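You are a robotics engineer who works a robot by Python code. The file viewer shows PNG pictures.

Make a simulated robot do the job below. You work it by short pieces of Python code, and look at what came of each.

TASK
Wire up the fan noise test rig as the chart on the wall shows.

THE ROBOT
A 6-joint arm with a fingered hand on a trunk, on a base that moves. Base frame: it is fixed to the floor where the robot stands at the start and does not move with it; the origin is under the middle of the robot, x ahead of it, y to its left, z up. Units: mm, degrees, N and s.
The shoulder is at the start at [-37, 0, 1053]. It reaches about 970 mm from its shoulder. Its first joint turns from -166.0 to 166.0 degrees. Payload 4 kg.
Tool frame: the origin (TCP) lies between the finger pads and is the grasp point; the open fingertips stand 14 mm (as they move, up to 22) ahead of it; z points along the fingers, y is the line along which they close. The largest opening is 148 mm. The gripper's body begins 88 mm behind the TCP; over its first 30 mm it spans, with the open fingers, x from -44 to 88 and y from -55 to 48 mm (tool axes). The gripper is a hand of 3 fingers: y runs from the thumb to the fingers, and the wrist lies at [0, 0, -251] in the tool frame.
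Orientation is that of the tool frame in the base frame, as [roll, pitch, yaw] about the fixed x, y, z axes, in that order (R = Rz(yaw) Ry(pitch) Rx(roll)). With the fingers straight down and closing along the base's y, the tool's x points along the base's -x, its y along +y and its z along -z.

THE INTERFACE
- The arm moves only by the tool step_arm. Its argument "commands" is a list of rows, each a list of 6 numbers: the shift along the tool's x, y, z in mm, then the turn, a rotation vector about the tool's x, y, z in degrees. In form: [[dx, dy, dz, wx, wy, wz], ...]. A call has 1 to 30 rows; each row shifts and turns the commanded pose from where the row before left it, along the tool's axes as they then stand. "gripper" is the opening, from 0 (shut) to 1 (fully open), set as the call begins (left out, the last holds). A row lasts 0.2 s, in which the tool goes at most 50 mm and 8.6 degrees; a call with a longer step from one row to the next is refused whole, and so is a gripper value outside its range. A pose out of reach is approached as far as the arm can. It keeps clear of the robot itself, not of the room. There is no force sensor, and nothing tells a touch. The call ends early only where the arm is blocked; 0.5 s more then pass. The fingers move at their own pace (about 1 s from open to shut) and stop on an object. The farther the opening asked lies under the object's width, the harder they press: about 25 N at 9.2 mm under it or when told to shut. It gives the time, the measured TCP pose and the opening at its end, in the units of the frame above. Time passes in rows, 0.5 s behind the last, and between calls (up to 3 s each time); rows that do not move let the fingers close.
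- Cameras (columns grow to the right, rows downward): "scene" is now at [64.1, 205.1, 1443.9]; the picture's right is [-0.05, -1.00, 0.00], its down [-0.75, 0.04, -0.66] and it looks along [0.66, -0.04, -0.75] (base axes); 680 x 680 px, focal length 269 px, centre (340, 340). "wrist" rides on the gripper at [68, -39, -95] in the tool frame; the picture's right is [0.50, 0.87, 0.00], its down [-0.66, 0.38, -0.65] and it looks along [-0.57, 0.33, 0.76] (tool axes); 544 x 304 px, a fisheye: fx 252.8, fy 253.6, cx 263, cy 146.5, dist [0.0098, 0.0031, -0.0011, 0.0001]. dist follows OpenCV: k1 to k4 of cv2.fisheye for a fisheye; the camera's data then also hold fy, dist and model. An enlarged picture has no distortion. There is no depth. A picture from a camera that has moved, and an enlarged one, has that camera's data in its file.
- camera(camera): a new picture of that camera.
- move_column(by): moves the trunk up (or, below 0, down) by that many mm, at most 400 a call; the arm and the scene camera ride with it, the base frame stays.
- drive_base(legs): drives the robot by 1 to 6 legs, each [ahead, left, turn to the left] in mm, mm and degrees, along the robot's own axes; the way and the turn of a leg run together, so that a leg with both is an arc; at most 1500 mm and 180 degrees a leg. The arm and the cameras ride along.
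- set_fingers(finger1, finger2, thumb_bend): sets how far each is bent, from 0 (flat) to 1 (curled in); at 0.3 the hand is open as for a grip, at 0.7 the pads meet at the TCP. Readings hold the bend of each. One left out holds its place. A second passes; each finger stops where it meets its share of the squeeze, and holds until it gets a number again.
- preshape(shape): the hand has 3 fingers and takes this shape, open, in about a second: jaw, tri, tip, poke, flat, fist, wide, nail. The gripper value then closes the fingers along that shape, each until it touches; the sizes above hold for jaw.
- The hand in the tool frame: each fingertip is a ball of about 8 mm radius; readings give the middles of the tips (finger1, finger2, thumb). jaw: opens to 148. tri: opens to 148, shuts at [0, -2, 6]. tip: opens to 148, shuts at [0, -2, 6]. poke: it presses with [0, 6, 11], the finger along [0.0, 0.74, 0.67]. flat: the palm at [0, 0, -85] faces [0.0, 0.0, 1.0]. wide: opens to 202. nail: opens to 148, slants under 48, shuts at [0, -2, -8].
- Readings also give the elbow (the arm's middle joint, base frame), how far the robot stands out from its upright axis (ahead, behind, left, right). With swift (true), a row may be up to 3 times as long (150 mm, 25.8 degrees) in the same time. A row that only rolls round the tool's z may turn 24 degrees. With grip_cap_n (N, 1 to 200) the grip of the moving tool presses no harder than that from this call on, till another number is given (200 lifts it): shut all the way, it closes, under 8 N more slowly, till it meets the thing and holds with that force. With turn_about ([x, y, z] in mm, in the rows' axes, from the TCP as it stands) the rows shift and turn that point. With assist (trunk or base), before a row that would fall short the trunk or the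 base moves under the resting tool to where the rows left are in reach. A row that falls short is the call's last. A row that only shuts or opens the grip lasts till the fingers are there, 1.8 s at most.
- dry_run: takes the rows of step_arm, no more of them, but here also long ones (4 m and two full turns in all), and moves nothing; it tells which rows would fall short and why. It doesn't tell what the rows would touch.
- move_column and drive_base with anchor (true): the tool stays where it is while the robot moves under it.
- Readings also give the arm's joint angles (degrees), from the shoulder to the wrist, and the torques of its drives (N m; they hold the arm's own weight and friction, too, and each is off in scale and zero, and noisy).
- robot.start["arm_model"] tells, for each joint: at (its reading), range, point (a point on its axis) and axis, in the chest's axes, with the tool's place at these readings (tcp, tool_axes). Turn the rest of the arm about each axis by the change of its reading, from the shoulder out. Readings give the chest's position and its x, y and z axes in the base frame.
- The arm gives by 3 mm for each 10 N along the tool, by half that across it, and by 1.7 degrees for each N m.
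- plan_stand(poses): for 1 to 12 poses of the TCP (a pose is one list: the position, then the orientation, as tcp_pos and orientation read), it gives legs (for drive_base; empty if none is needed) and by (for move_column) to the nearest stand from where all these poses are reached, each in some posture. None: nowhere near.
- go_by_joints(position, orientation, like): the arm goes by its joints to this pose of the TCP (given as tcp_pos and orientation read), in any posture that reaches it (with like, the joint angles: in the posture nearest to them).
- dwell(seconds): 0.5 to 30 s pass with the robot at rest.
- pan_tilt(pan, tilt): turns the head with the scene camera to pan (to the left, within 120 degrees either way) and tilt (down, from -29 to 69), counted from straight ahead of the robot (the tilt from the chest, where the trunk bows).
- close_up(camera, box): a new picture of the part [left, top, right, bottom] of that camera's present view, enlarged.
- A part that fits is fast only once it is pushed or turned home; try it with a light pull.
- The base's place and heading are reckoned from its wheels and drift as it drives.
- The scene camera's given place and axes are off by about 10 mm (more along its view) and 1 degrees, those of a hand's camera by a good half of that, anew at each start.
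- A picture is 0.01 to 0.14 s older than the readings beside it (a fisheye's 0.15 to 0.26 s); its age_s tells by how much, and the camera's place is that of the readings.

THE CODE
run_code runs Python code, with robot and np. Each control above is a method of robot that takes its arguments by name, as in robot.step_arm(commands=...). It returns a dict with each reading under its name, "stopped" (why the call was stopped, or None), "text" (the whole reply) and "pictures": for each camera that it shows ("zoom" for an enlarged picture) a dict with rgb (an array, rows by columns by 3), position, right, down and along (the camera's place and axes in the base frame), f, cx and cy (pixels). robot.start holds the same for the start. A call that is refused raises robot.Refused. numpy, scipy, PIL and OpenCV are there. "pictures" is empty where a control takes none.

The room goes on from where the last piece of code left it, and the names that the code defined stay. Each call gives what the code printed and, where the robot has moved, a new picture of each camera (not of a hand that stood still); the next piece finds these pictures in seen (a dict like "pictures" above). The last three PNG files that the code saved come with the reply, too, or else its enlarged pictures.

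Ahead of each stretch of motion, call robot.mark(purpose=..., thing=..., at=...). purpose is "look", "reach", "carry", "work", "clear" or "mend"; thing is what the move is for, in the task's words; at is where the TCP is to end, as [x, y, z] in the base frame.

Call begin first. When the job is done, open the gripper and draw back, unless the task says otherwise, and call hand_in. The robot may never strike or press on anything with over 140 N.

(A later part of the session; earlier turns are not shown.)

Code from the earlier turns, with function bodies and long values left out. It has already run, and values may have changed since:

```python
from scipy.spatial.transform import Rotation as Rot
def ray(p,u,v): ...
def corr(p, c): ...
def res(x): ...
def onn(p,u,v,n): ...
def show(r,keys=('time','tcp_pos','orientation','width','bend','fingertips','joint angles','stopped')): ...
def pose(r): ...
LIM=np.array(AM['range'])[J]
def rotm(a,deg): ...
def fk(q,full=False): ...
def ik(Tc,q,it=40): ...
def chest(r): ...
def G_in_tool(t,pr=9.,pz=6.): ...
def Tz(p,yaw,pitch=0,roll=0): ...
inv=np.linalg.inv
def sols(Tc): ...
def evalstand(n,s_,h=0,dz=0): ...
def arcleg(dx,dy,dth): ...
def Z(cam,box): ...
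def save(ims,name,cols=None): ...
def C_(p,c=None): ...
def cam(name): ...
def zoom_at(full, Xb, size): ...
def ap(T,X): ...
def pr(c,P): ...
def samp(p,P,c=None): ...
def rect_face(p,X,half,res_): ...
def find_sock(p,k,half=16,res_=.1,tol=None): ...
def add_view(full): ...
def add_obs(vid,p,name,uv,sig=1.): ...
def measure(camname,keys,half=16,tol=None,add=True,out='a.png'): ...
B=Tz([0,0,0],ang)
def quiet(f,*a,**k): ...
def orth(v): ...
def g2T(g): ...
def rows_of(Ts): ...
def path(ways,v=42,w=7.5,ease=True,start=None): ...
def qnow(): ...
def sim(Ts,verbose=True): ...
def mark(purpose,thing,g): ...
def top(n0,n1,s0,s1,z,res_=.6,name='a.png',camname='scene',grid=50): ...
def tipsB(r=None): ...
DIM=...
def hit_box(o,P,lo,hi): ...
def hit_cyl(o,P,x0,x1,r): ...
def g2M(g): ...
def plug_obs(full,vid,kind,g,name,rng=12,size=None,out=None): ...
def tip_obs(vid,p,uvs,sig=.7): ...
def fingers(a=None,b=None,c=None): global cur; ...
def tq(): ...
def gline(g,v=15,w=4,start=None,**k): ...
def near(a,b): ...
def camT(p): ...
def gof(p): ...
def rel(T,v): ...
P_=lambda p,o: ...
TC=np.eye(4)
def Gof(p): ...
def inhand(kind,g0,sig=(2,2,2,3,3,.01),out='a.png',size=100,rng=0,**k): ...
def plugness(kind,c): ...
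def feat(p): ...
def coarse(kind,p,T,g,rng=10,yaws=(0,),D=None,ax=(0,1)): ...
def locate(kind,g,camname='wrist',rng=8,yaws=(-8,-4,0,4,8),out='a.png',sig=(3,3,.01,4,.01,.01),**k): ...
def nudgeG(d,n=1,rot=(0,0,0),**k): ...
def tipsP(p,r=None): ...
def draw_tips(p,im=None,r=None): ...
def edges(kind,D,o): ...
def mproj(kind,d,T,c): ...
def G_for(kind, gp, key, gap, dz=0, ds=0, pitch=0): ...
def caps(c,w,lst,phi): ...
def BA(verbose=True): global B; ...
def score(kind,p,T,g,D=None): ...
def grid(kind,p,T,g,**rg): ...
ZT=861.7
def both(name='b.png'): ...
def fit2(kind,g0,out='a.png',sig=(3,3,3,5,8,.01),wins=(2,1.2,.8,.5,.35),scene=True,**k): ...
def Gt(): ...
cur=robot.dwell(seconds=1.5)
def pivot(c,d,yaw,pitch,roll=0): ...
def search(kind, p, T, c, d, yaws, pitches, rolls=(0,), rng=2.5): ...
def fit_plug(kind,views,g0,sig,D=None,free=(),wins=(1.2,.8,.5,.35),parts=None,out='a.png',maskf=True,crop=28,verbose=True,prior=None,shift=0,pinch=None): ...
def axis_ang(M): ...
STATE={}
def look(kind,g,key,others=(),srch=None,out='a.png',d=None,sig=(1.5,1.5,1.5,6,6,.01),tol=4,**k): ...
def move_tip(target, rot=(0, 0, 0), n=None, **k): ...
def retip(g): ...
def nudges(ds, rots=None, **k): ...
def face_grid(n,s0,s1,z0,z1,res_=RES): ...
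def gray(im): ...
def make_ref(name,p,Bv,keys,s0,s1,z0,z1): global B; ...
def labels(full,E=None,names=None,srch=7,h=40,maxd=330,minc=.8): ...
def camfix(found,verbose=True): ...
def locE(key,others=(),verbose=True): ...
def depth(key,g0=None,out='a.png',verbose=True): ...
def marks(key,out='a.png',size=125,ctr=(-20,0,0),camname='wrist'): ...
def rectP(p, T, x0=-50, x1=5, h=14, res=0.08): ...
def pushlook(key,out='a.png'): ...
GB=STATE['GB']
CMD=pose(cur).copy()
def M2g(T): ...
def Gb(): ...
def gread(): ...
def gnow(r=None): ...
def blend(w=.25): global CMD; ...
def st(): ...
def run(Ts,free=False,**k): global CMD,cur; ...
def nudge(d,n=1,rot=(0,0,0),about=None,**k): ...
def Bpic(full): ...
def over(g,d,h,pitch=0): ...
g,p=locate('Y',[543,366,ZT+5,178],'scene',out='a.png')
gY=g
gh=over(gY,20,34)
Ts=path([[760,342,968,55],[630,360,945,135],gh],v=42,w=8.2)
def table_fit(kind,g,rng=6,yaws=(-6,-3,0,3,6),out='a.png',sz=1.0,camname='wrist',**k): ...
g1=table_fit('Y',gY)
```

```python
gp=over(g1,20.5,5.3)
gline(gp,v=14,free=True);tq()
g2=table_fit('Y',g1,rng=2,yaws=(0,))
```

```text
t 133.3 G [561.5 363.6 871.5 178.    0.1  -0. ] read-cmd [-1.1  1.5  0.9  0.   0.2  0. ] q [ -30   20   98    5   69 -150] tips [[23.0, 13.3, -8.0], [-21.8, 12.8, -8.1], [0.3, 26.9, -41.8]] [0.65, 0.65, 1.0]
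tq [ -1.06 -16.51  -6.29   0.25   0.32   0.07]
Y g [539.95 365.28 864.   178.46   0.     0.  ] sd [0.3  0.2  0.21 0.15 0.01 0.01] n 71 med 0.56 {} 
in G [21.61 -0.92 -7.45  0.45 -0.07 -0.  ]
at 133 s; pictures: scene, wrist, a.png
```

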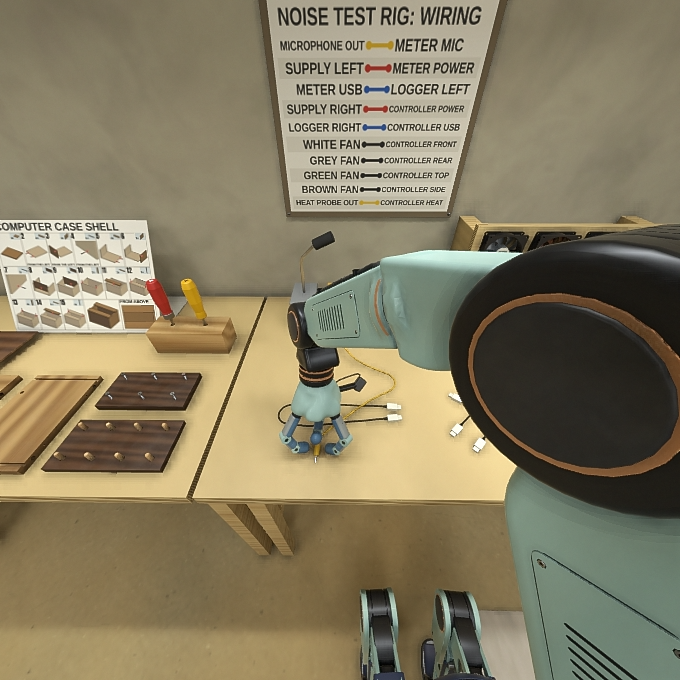

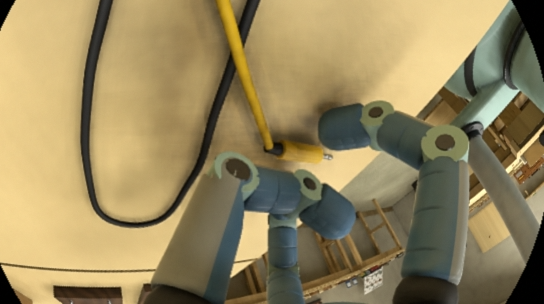

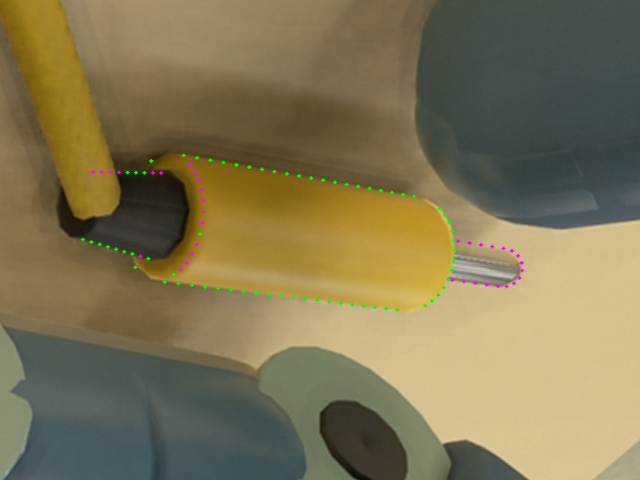

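```python
nudgeG([0.5,-0.5,-1.7]);tq()
fingers(.97,None,.97);tq()
gi,p=inhand('Y',[21,0,-5,0,0,0],out='a.png')
```

```text
t 133.8 G [561.  364.1 869.8 178.    0.1  -0. ] read-cmd [-0.7  1.4  1.  -0.2  0.   0.1] q [ -31   20   98    5   68 -150] tips [[23.0, 13.3, -8.0], [-21.8, 12.8, -8.1], [0.7, 28.8, -38.3]] [0.65, 0.65, 0.99]
tq [ -1.76 -17.1   -5.96   0.16   0.28   0.11]
t 135.1 G [561.  364.1 869.8 178.    0.1  -0. ] read-cmd [-0.8  1.2  1.2 -0.2  0.   0.1] q [ -31   20   98    5   68 -150] tips [[14.7, 7.3, -10.8], [-6.3, 3.4, -18.4], [0.9, 28.2, -38.9]] [0.72, 0.77, 1.0]
tips in G [[0.9, 14.7, 1.2], [-5.3, -6.3, 7.0], [11.0, 0.9, 34.7]]
tq [ -1.56 -17.39  -6.19   0.2    0.33   0.05]
Y g [20.84  0.62 -4.84 -0.45 -0.07  0.  ] sd [0.45 0.37 0.33 0.66 0.65 0.01] n 31 med 0.33 {}
at 135 s; pictures: scene, wrist, a.png
```

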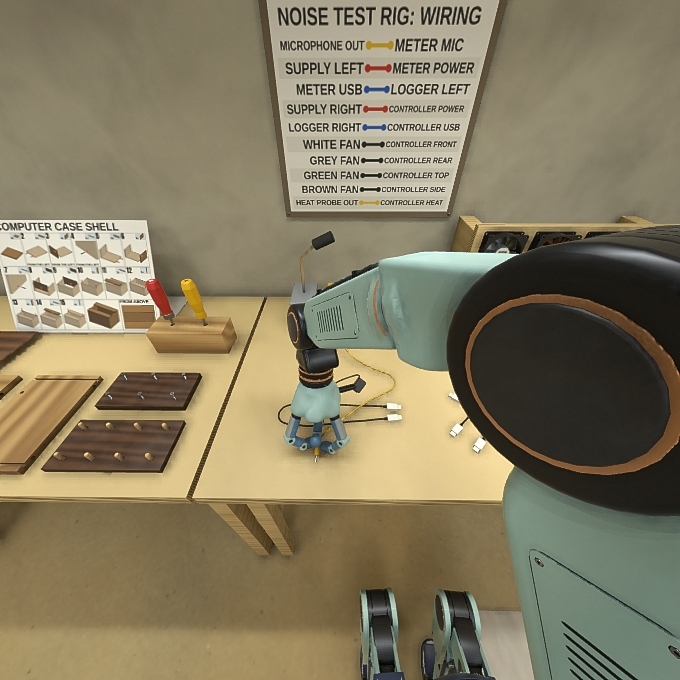

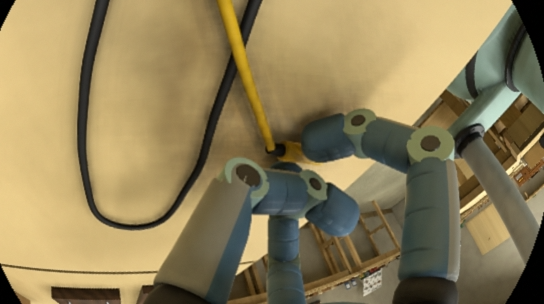

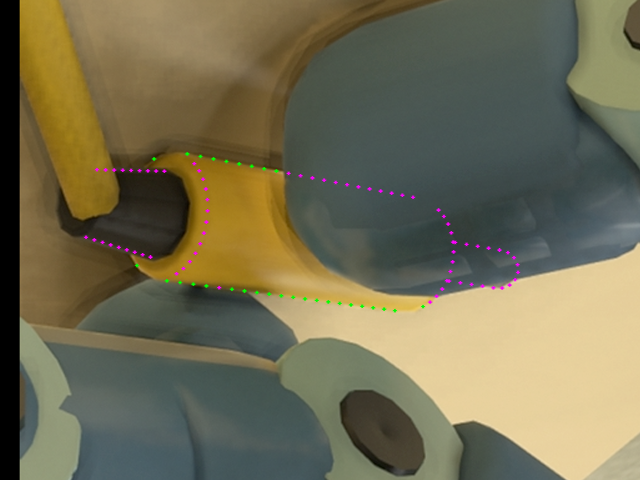

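```python
cur=robot.dwell(seconds=.5);st();print(ap(inv(Gt()),np.array(cur['fingertips'])).round(1).tolist())
tw,ts=both('b.png')
```

```text
t 135.6 G [561.  364.1 869.8 178.    0.1  -0. ] read-cmd [-0.8  1.3  1.2 -0.2  0.   0.1] q [ -31   20   98    5   68 -150] tips [[14.7, 7.3, -10.8], [-3.2, 1.5, -20.0], [0.4, 28.1, -41.4]] [0.72, 0.8, 1.0]
[[0.9, 14.7, 1.2], [-7.6, -3.2, 7.9], [10.0, 0.4, 37.1]]
at 136 s; pictures: scene, wrist, b.png
```

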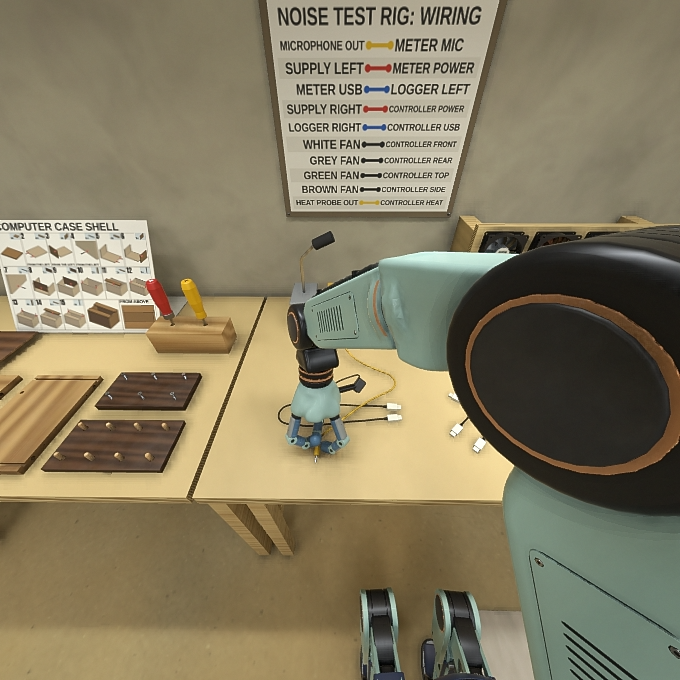

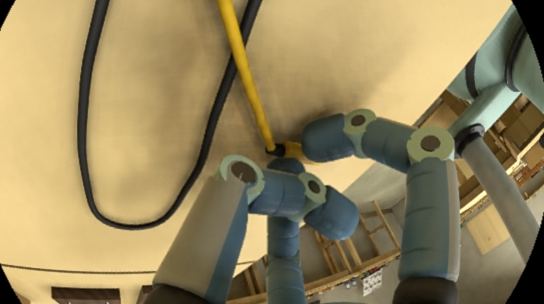

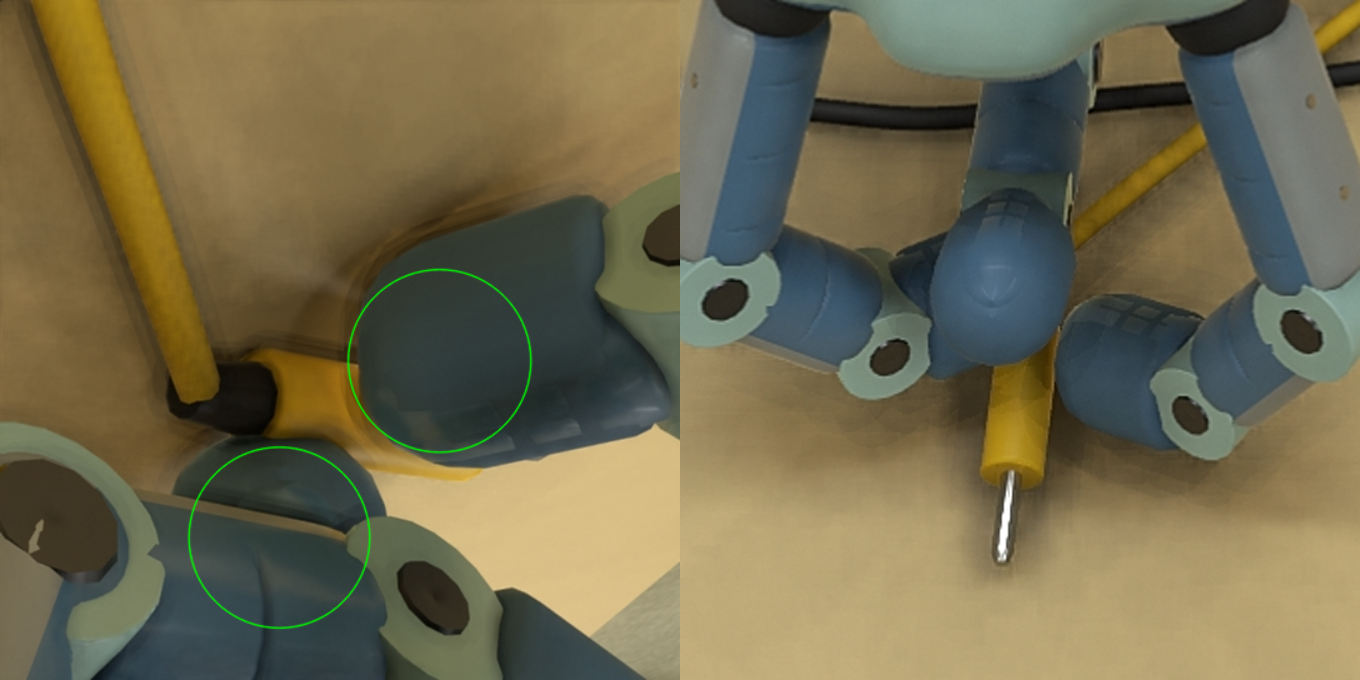

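```python
w=cam('wrist');cw=C_(w);Tt=camT(w)@inv(TC)
def cap3(uv,ang,hw):
    o,d=ray(cw,*uv);o=ap(inv(Tt),o);d=inv(Tt)[:3,:3]@d
    er=np.array([np.cos(np.radians(ang)),np.sin(np.radians(ang)),0]);nn=np.cross([0,0,1],er);nn*=np.sign(nn@o)
    X=o+d*(hw-o@nn)/(d@nn);return np.array([X@er,X[2]])
data={'nail.24':(30,(447,143),(378,113),(23,13.3,-8)),'now':(30,(431,143),(358,120),(14.7,7.3,-10.8)),'jaw.6':(30,(408,148),(350,114),(22.3,12.2,6.3)),'jaw.72':(30,(385,152),(328,120),(7.5,2.8,5.2)),'pinch25':(30,(405,142),(334,117),(9.6,-2.3,-7.4)),'.78':(30,(391,151),(329,120),(8,2.1,2.5)),
 'Tcurl':(-90,(243,172),(313,187),(0,28,-41)),'Tnail':(-90,(141,142),(208,113),(0,-25,-8))}
for hw in(8,10,12):
  print('hw',hw)
  for k,(a,p1,p2,tp) in data.items():
    P1=cap3(p1,a,hw);P2=cap3(p2,a,hw);tp=np.array([np.array(tp[:2])@[np.cos(np.radians(a)),np.sin(np.radians(a))],tp[2]]);b=np.array([38,-88])
    L=[P1-b,P2-P1,tp-P2];print(' ',k,P1.round(1),P2.round(1),tp.round(1),'len',[round(float(np.linalg.norm(v)),1) for v in L],'abs ang',[round(float(np.degrees(np.arctan2(*v)))) for v in L])
z=zoom_at(w,ap(Tt,[20,8,-12]),91);s=cam('scene');z2_=zoom_at(s,(pose(cur)@Gt())[:3,3],40)
save([(255*(z['rgb']/255.)**.65).astype('u1'),z2_],'a.png')
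```

```text
hw 8
  nail.24 [ 64.4 -46.2] [ 47.8 -16.7] [26.6 -8. ] len [49.5, 33.8, 23.0] abs ang [32, -29, -68]
  now [ 59.3 -43.1] [ 38.6 -15.6] [ 16.4 -10.8] len [49.7, 34.4, 22.7] abs ang [25, -37, -78]
  jaw.6 [ 50.8 -40.9] [36.6 -9.6] [25.4  6.3] len [48.8, 34.3, 19.4] abs ang [15, -25, -35]
  jaw.72 [ 42.5 -38.2] [26.2 -7.1] [7.9 5.2] len [50.0, 35.1, 22.0] abs ang [5, -28, -56]
  pinch25 [ 51.  -37.7] [29.3 -6.9] [ 7.2 -7.4] len [52.0, 37.7, 22.1] abs ang [15, -35, -91]
  .78 [ 44.7 -38.9] [26.6 -7.4] [8.  2.5] len [49.5, 36.3, 21.1] abs ang [8, -30, -62]
  Tcurl [ 26.1 -39.2] [ -6.6 -32.9] [-28. -41.] len [50.3, 33.3, 22.9] abs ang [-14, -79, -111]
  Tnail [ 62.3 -43.9] [ 43.9 -14.5] [25. -8.] len [50.4, 34.7, 20.0] abs ang [29, -32, -71]
hw 10
  nail.24 [ 63.5 -47.7] [ 47.4 -19. ] [26.6 -8. ] len [47.7, 32.9, 23.6] abs ang [32, -29, -62]
  now [ 58.6 -44.7] [ 38.4 -18. ] [ 16.4 -10.8] len [47.9, 33.5, 23.2] abs ang [25, -37, -72]
  jaw.6 [ 50.3 -42.5] [ 36.5 -12.2] [25.4  6.3] len [47.1, 33.4, 21.5] abs ang [15, -25, -31]
  jaw.72 [ 42.2 -40. ] [26.3 -9.7] [7.9 5.2] len [48.2, 34.2, 23.7] abs ang [5, -28, -51]
  pinch25 [ 50.5 -39.4] [29.4 -9.5] [ 7.2 -7.4] len [50.1, 36.6, 22.3] abs ang [14, -35, -85]
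  .78 [ 44.3 -40.7] [ 26.8 -10. ] [8.  2.5] len [47.8, 35.3, 22.6] abs ang [8, -30, -56]
  Tcurl [ 27.  -41.2] [ -4.6 -35.1] [-28. -41.] len [48.1, 32.2, 24.1] abs ang [-13, -79, -104]
  Tnail [ 62.  -45.8] [ 44.2 -17.4] [25. -8.] len [48.6, 33.5, 21.4] abs ang [30, -32, -64]
hw 12
  nail.24 [ 62.7 -49.2] [ 46.9 -21.4] [26.6 -8. ] len [46.0, 31.9, 24.4] abs ang [32, -29, -57]
  now [ 57.8 -46.3] [ 38.2 -20.4] [ 16.4 -10.8] len [46.1, 32.5, 23.9] abs ang [25, -37, -66]
  jaw.6 [ 49.8 -44.2] [ 36.3 -14.7] [25.4  6.3] len [45.4, 32.4, 23.7] abs ang [15, -25, -27]
  jaw.72 [ 41.9 -41.7] [ 26.5 -12.3] [7.9 5.2] len [46.4, 33.2, 25.6] abs ang [5, -28, -47]
  pinch25 [ 50.  -41.2] [ 29.4 -12.1] [ 7.2 -7.4] len [48.3, 35.6, 22.8] abs ang [14, -35, -78]
  .78 [ 44.  -42.4] [ 26.9 -12.6] [8.  2.5] len [46.0, 34.3, 24.2] abs ang [7, -30, -51]
  Tcurl [ 27.9 -43.3] [ -2.6 -37.4] [-28. -41.] len [45.9, 31.1, 25.6] abs ang [-13, -79, -98]
  Tnail [ 61.7 -47.7] [ 44.5 -20.3] [25. -8.] len [46.8, 32.4, 23.0] abs ang [30, -32, -58]
at 136 s; pictures: a.png
```

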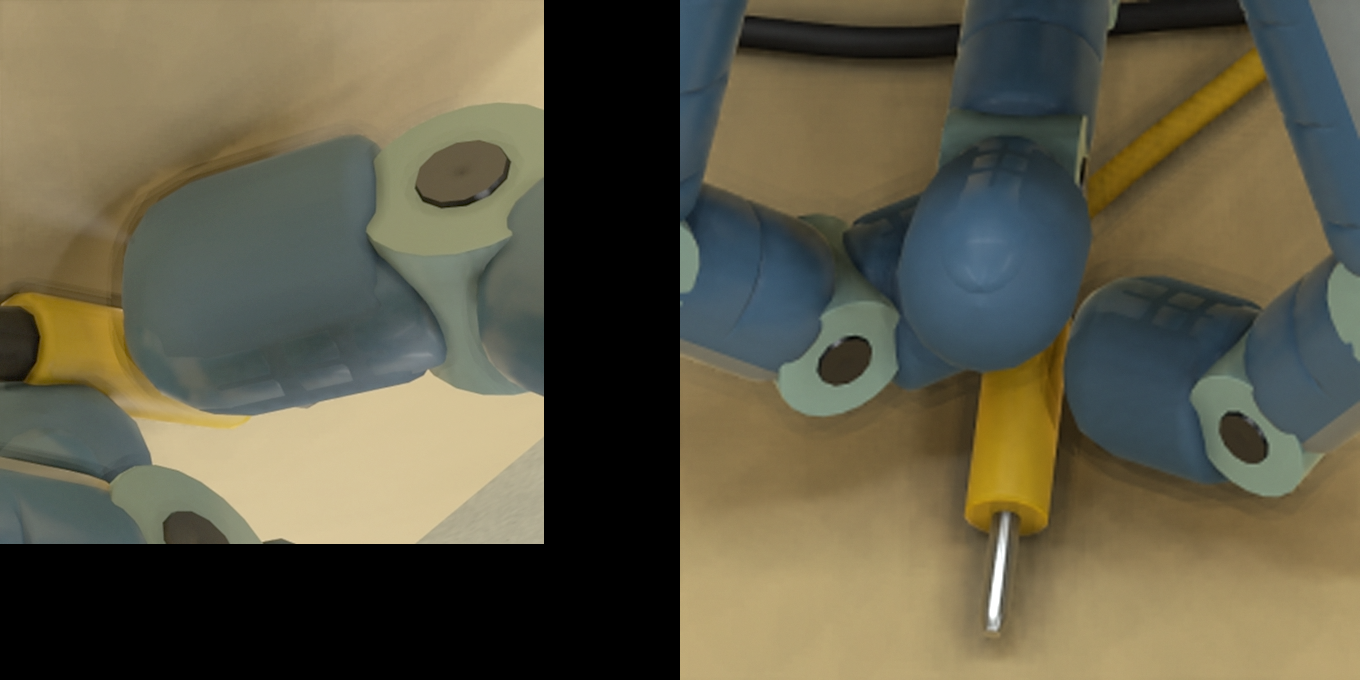

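```python
glow=gnow();mark('mend','second plug of the yellow cable',glow+[0,0,-1.7,0,0,0])
nudge([0,0,23],gripper=.22,grip_cap_n=14)
fingers(None,1.0,None)
g1=table_fit('Y',g2,rng=4,sz=2.)
```

```text
t 136.3 G [561.  364.1 892.8 178.    0.1  -0. ] read-cmd [ 0.9  1.1  1.  -0.2  0.1  0.1] q [ -31   18   97    5   72 -149] tips [[20.7, 12.2, -7.5], [-21.2, 12.1, -7.1], [-0.4, -21.7, -9.3]] [0.66, 0.66, 0.55]
t 137.6 G [561.  364.1 892.8 178.    0.1  -0. ] read-cmd [ 0.6  0.9  0.9 -0.2  0.   0.1] q [ -31   18   97    5   72 -149] tips [[20.7, 12.2, -7.5], [-21.2, 12.1, -7.1], [0.1, 10.1, -23.3]] [0.66, 0.66, 0.9]
tips in G [[6.7, 20.7, -0.2], [6.7, -21.2, -0.6], [-0.7, 0.1, 13.9]]
Y g [539.4  365.56 864.23 177.82   0.     0.  ] sd [0.33 0.22 0.29 0.13 0.01 0.01] n 70 med 0.43 {} 
in G [ 21.71  -0.67 -28.51  -0.2   -0.07   0.  ]
at 138 s; pictures: scene, wrist, a.png
```

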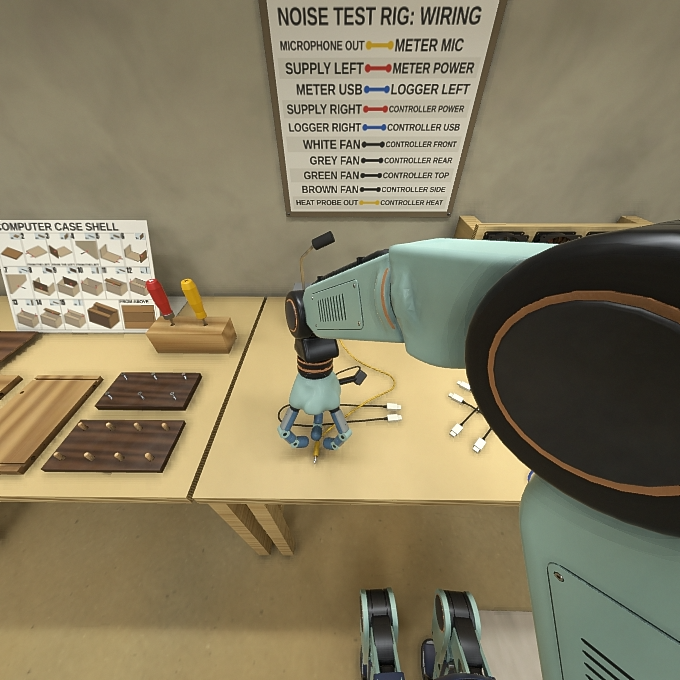

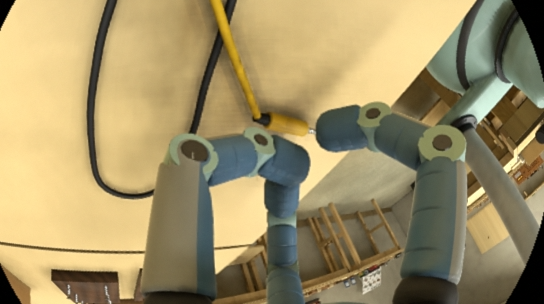

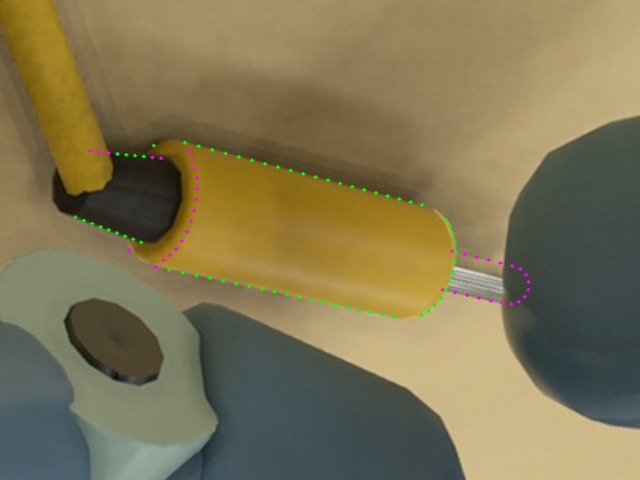

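```python
gline(over(g1,20.5,4.0),v=12);tq()
g2=table_fit('Y',g1,rng=1,yaws=(0,),sz=2.)
```

```text
t 138.8 G [559.9 364.8 868.2 177.8  -0.    0. ] read-cmd [0.2 0.4 1.9 0.  0.1 0.1] q [ -30   20   99    5   68 -150] tips [[20.7, 12.2, -7.5], [-21.2, 12.1, -7.1], [0.1, 27.2, -38.0]] [0.66, 0.66, 0.99]
tq [ -1.29 -15.3   -5.58   0.08  -0.03   0.03]
Y g [538.12 366.55 864.   177.47   0.     0.  ] sd [0.28 0.19 0.19 0.14 0.01 0.01] n 77 med 0.32 {} 
in G [21.82 -0.94 -4.22 -0.35  0.    0.  ]
at 139 s; pictures: scene, wrist, a.png
```

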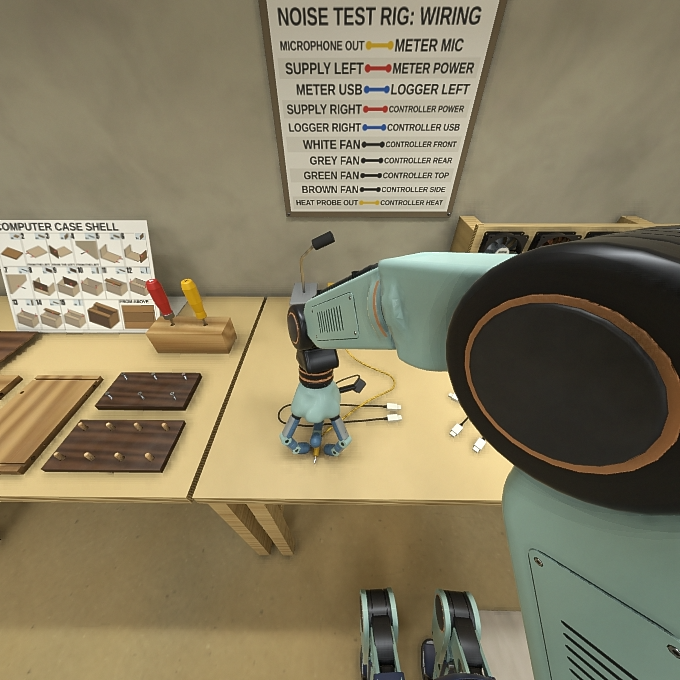

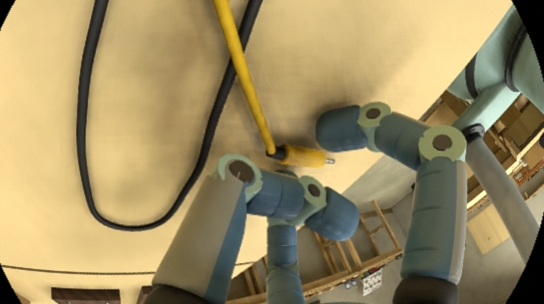

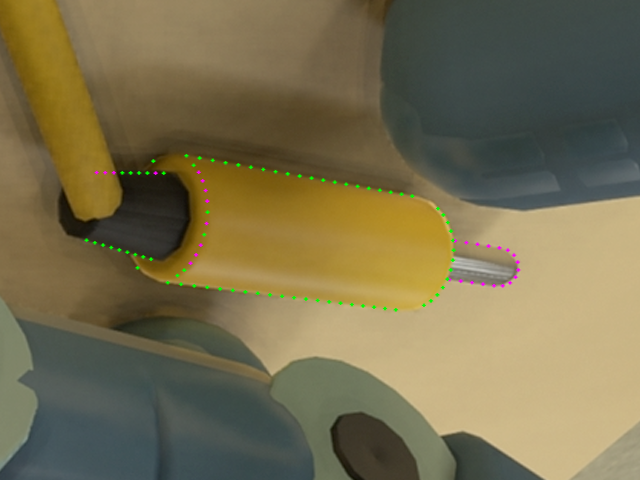

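```python
fingers(.97,None,.97);tq()
tw,ts=both('b.png')
```

```text
t 139.7 G [559.9 364.8 868.2 177.8  -0.    0. ] read-cmd [0.9 0.8 3.3 0.  0.1 0. ] q [ -30   20   98    5   68 -150] tips [[18.5, 10.9, -7.2], [-17.8, 11.2, -6.4], [0.1, 27.2, -38.0]] [0.68, 0.68, 1.0]
tips in G [[5.6, 18.5, -1.0], [6.1, -17.8, -1.6], [10.3, 0.1, 33.6]]
tq [ -0.96 -13.8   -4.7   -0.2   -0.33   0.08]
at 140 s; pictures: scene, wrist, b.png
```

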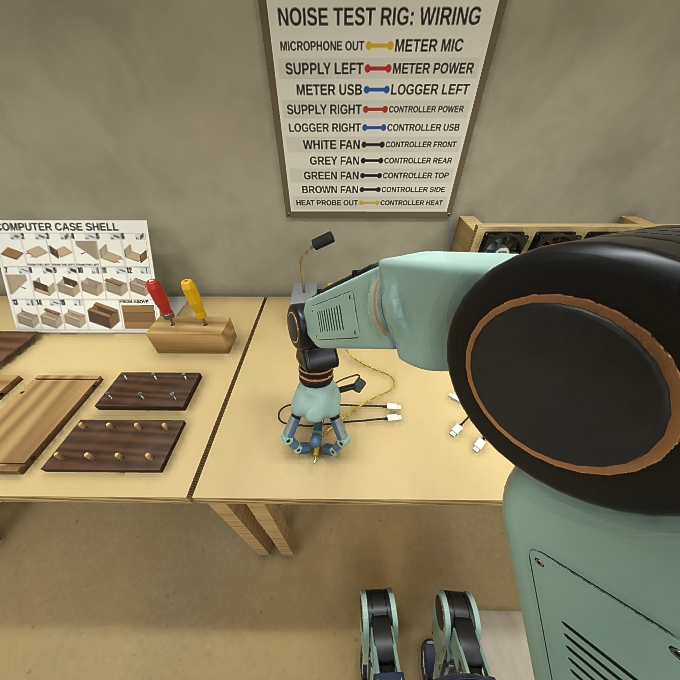

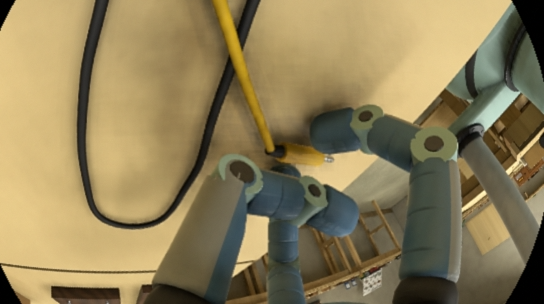

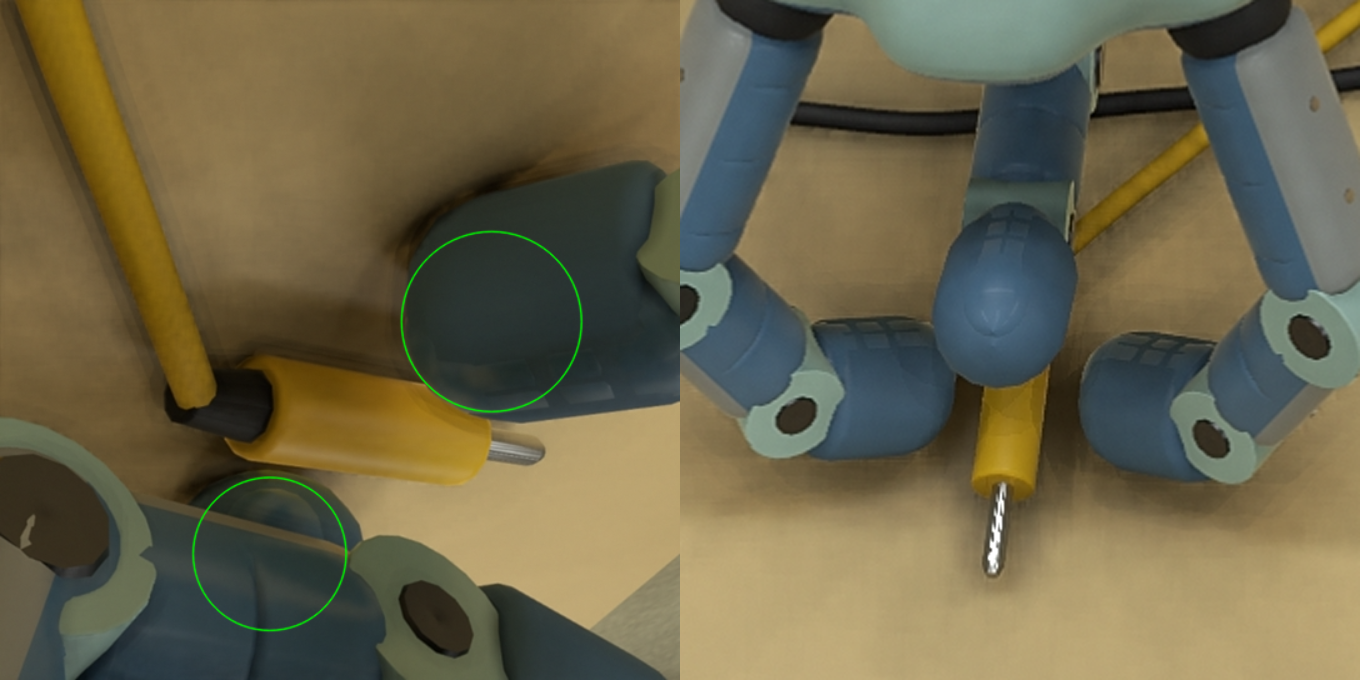

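```python
nudge([0,0,1.0],n=3);tq();print(ap(inv(Gt()),np.array(cur['fingertips'])).round(1).tolist())
tw,ts=both('b.png')
```

```text
t 140.4 G [559.9 364.8 869.2 177.8  -0.    0. ] read-cmd [1.  0.8 2.5 0.  0.1 0.1] q [ -30   20   98    5   69 -150] tips [[18.5, 10.9, -7.2], [-17.8, 11.2, -6.4], [0.1, 27.2, -38.0]] [0.67, 0.68, 1.0]
tq [ -0.97 -14.48  -4.56  -0.15  -0.24   0.05]
[[5.6, 18.5, -1.0], [6.1, -17.8, -1.6], [10.3, 0.1, 33.6]]
at 140 s; pictures: scene, wrist, b.png
```

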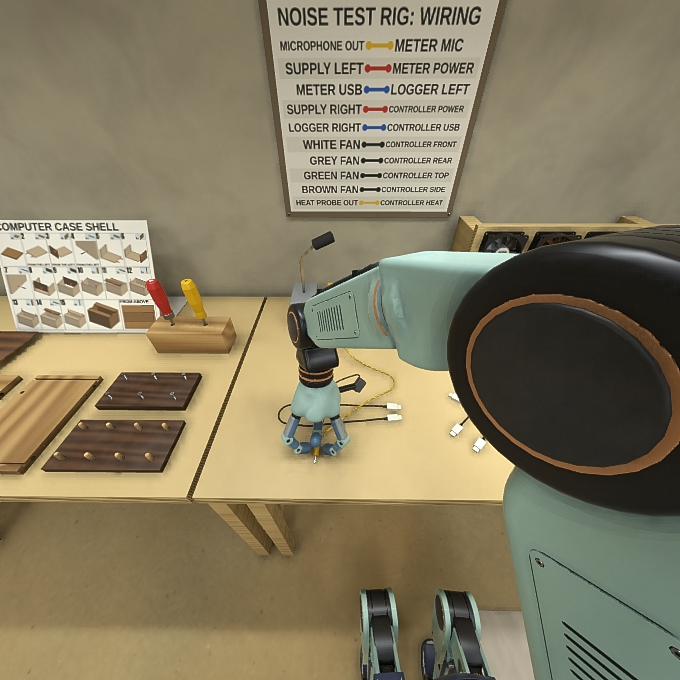

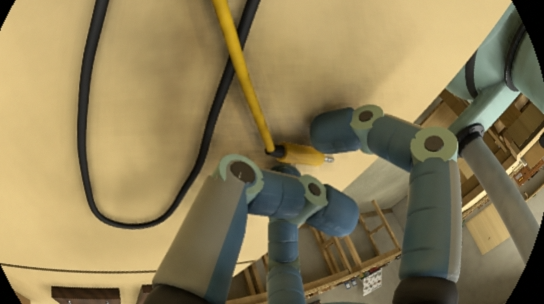

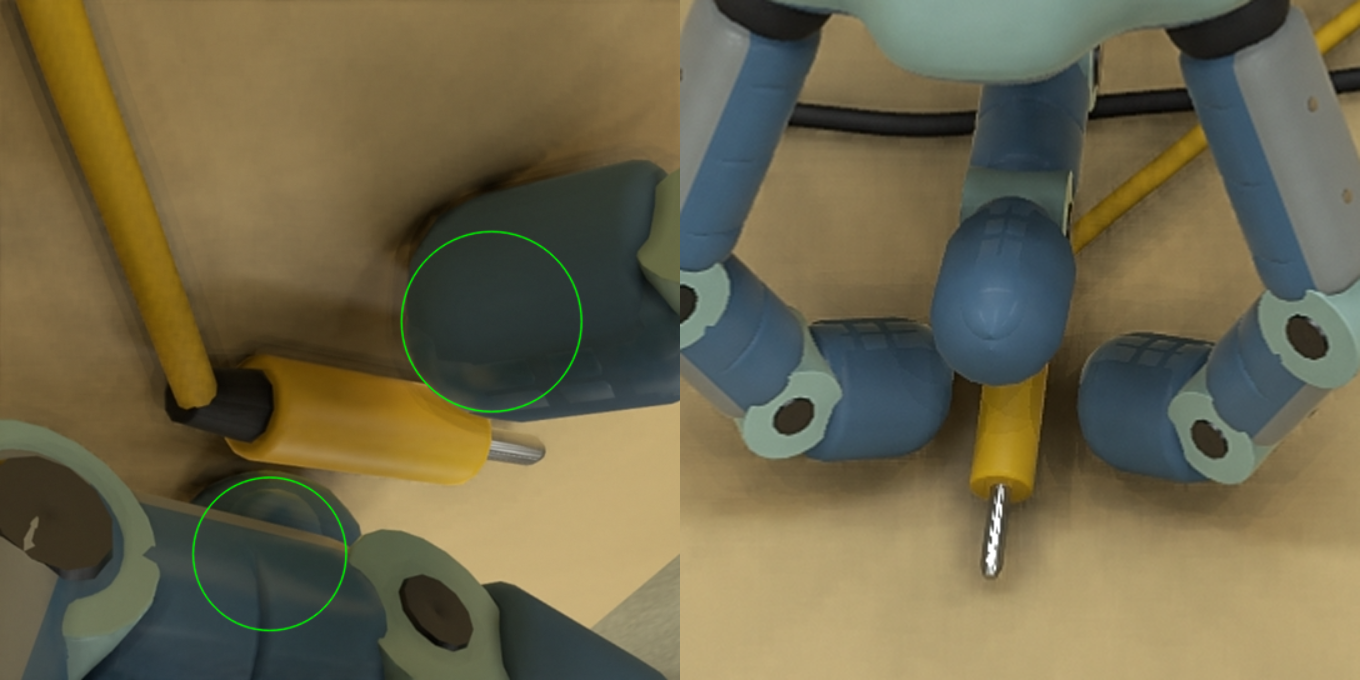

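```python
nudge([0,0,1.2],n=3);tq();print(ap(inv(Gt()),np.array(cur['fingertips'])).round(1).tolist())
tw,ts=both('b.png')
```

```text
t 141.4 G [559.9 364.8 870.4 177.8   0.    0. ] read-cmd [0.5 1.5 2.  0.  0.1 0.1] q [ -31   20   98    5   69 -150] tips [[18.8, 11.2, -5.7], [-18.8, 9.6, -6.3], [0.1, 27.2, -38.0]] [0.67, 0.67, 1.0]
tq [ -1.37 -15.3   -5.31  -0.03   0.11   0.07]
[[6.4, 18.8, -2.3], [4.6, -18.8, -2.2], [10.3, 0.1, 33.6]]
at 141 s; pictures: scene, wrist, b.png
```

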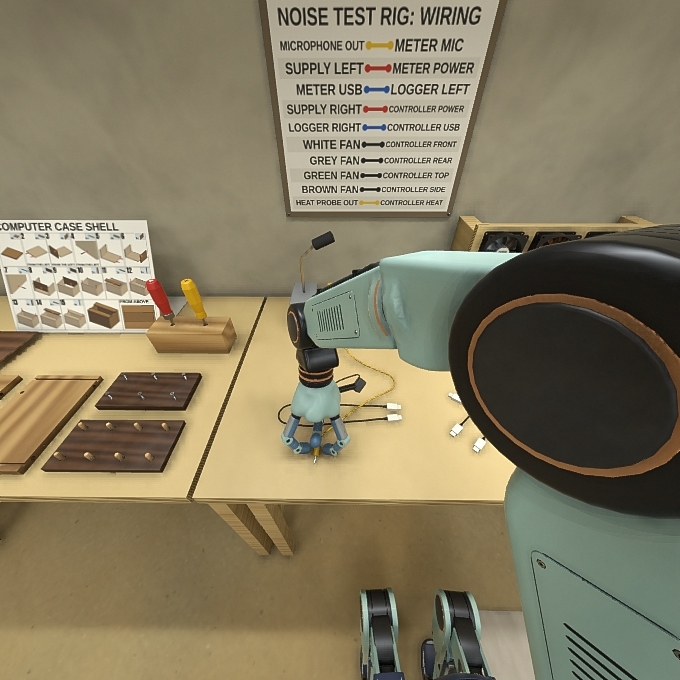

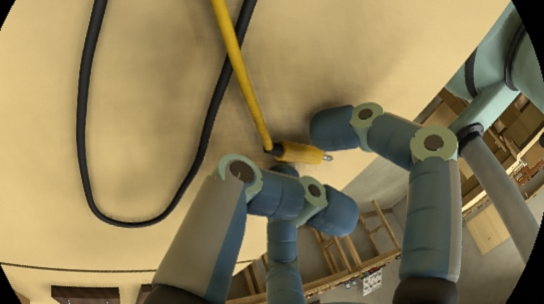

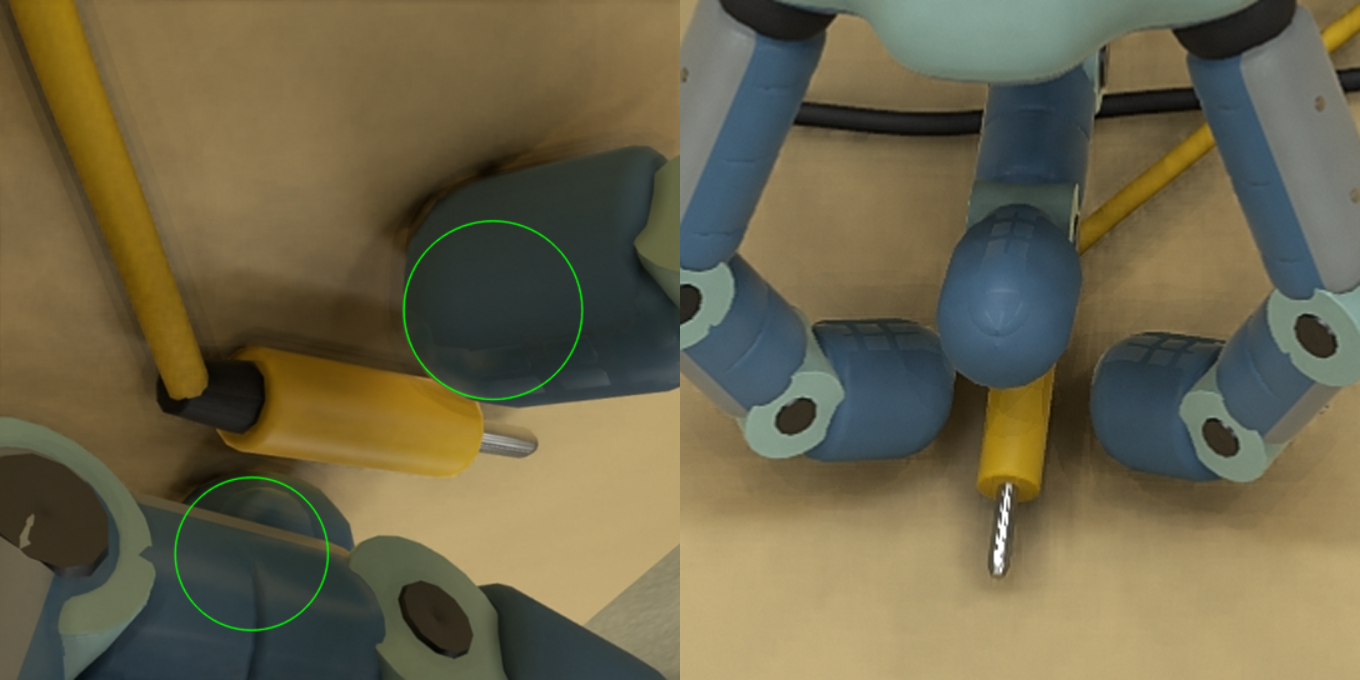

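```python
nudge([0,0,22],gripper=.125,grip_cap_n=14)
fingers(None,1.0,None)
g1=table_fit('Y',g2,rng=3,sz=2.)
tw,ts=both('b.png')
```

```text
t 142.1 G [559.9 364.8 892.4 177.8   0.    0. ] read-cmd [-0.9  1.7  0.2  0.   0.1  0.1] q [ -31   18   97    5   71 -149] tips [[21.8, 11.5, -7.1], [-20.7, 11.5, -6.9], [-0.3, 8.9, -21.9]] [0.65, 0.66, 0.98]
t 143.4 G [559.9 364.8 892.4 177.8   0.    0. ] read-cmd [-0.9  1.5  0.2  0.   0.1  0.1] q [ -31   18   97    5   71 -149] tips [[14.6, 9.3, -7.8], [-14.5, 9.0, -8.7], [0.8, 21.3, -35.4]] [0.7, 0.7, 0.97]
tips in G [[3.9, 14.6, -0.9], [3.3, -14.5, -0.2], [5.7, 0.8, 29.1]]
Y g [540.79 366.26 863.8  176.98   0.     0.  ] sd [0.47 0.3  0.4  0.18 0.01 0.01] n 46 med 0.57 {} 
in G [ 19.13  -0.76 -28.63  -0.84   0.     0.  ]
at 143 s; pictures: scene, wrist, a.png, b.png
```

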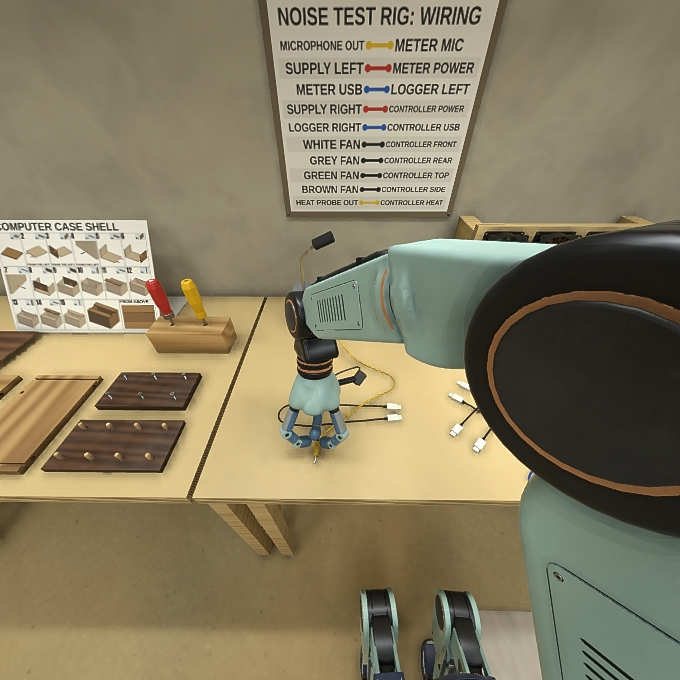

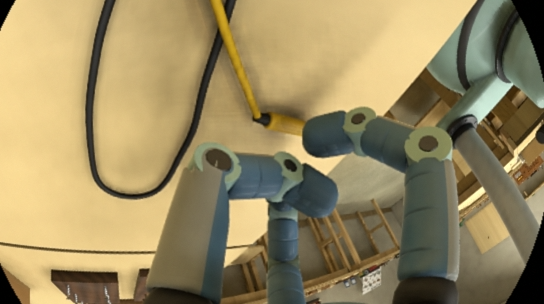

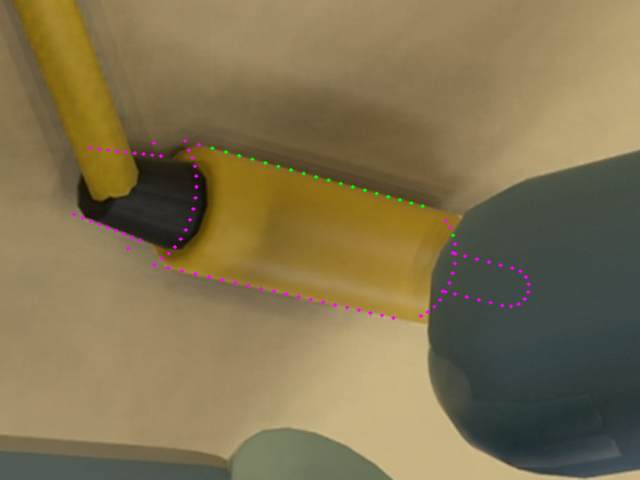

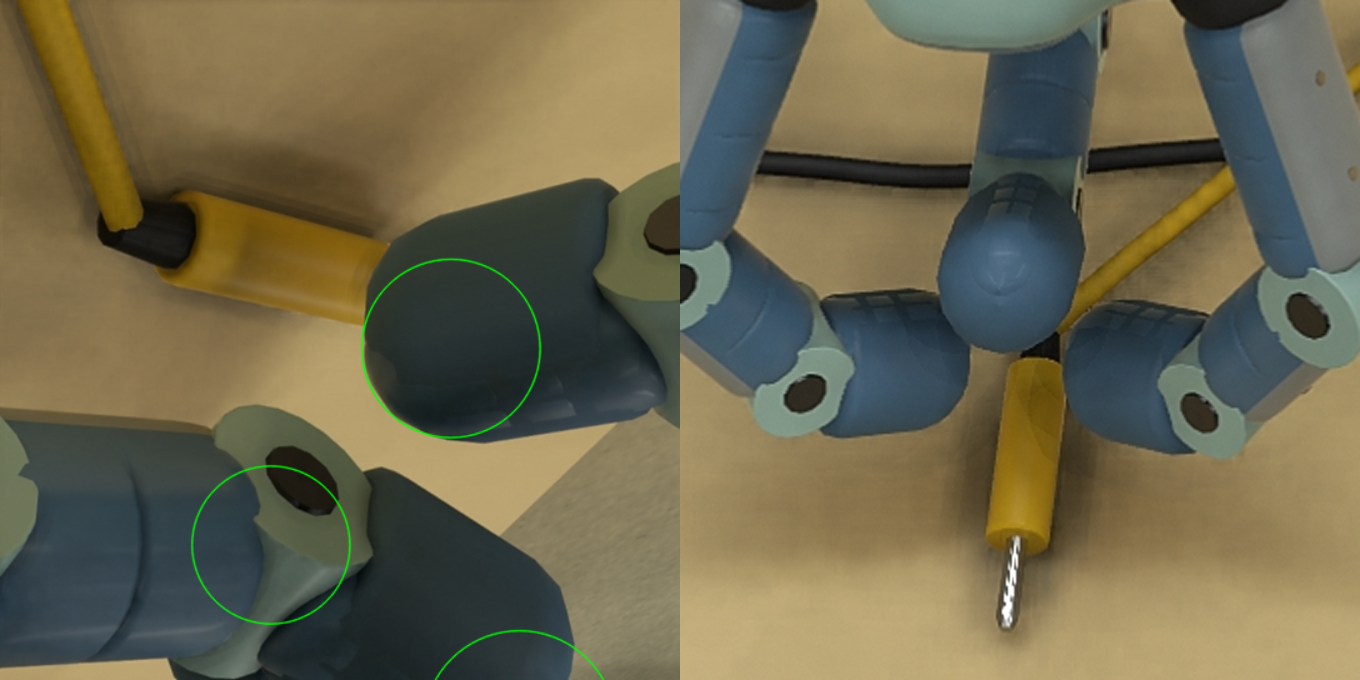

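```python
nudge([-0.5,0.3,-23.3],n=3);tq()
gi,p=inhand('Y',[21,-0.5,-4.5,0,0,0],out='a.png',parts=(0,4))
tw,ts=both('b.png')
```

```text
t 144.5 G [559.4 365.1 869.1 177.8   0.    0. ] read-cmd [-0.8  0.3  0.9  0.   0.1  0.1] q [ -31   20   99    5   68 -150] tips [[14.6, 9.3, -7.8], [-14.5, 9.0, -8.7], [-0.1, 27.0, -41.7]] [0.71, 0.7, 1.0]
tq [ -1.29 -15.49  -5.15  -0.02  -0.05   0.07]
Y g [19.63 -0.01 -4.47 -0.82  0.45  0.  ] sd [0.36 0.23 0.21 0.46 0.48 0.01] n 51 med 0.3 {}
at 145 s; pictures: scene, wrist, a.png, b.png
```

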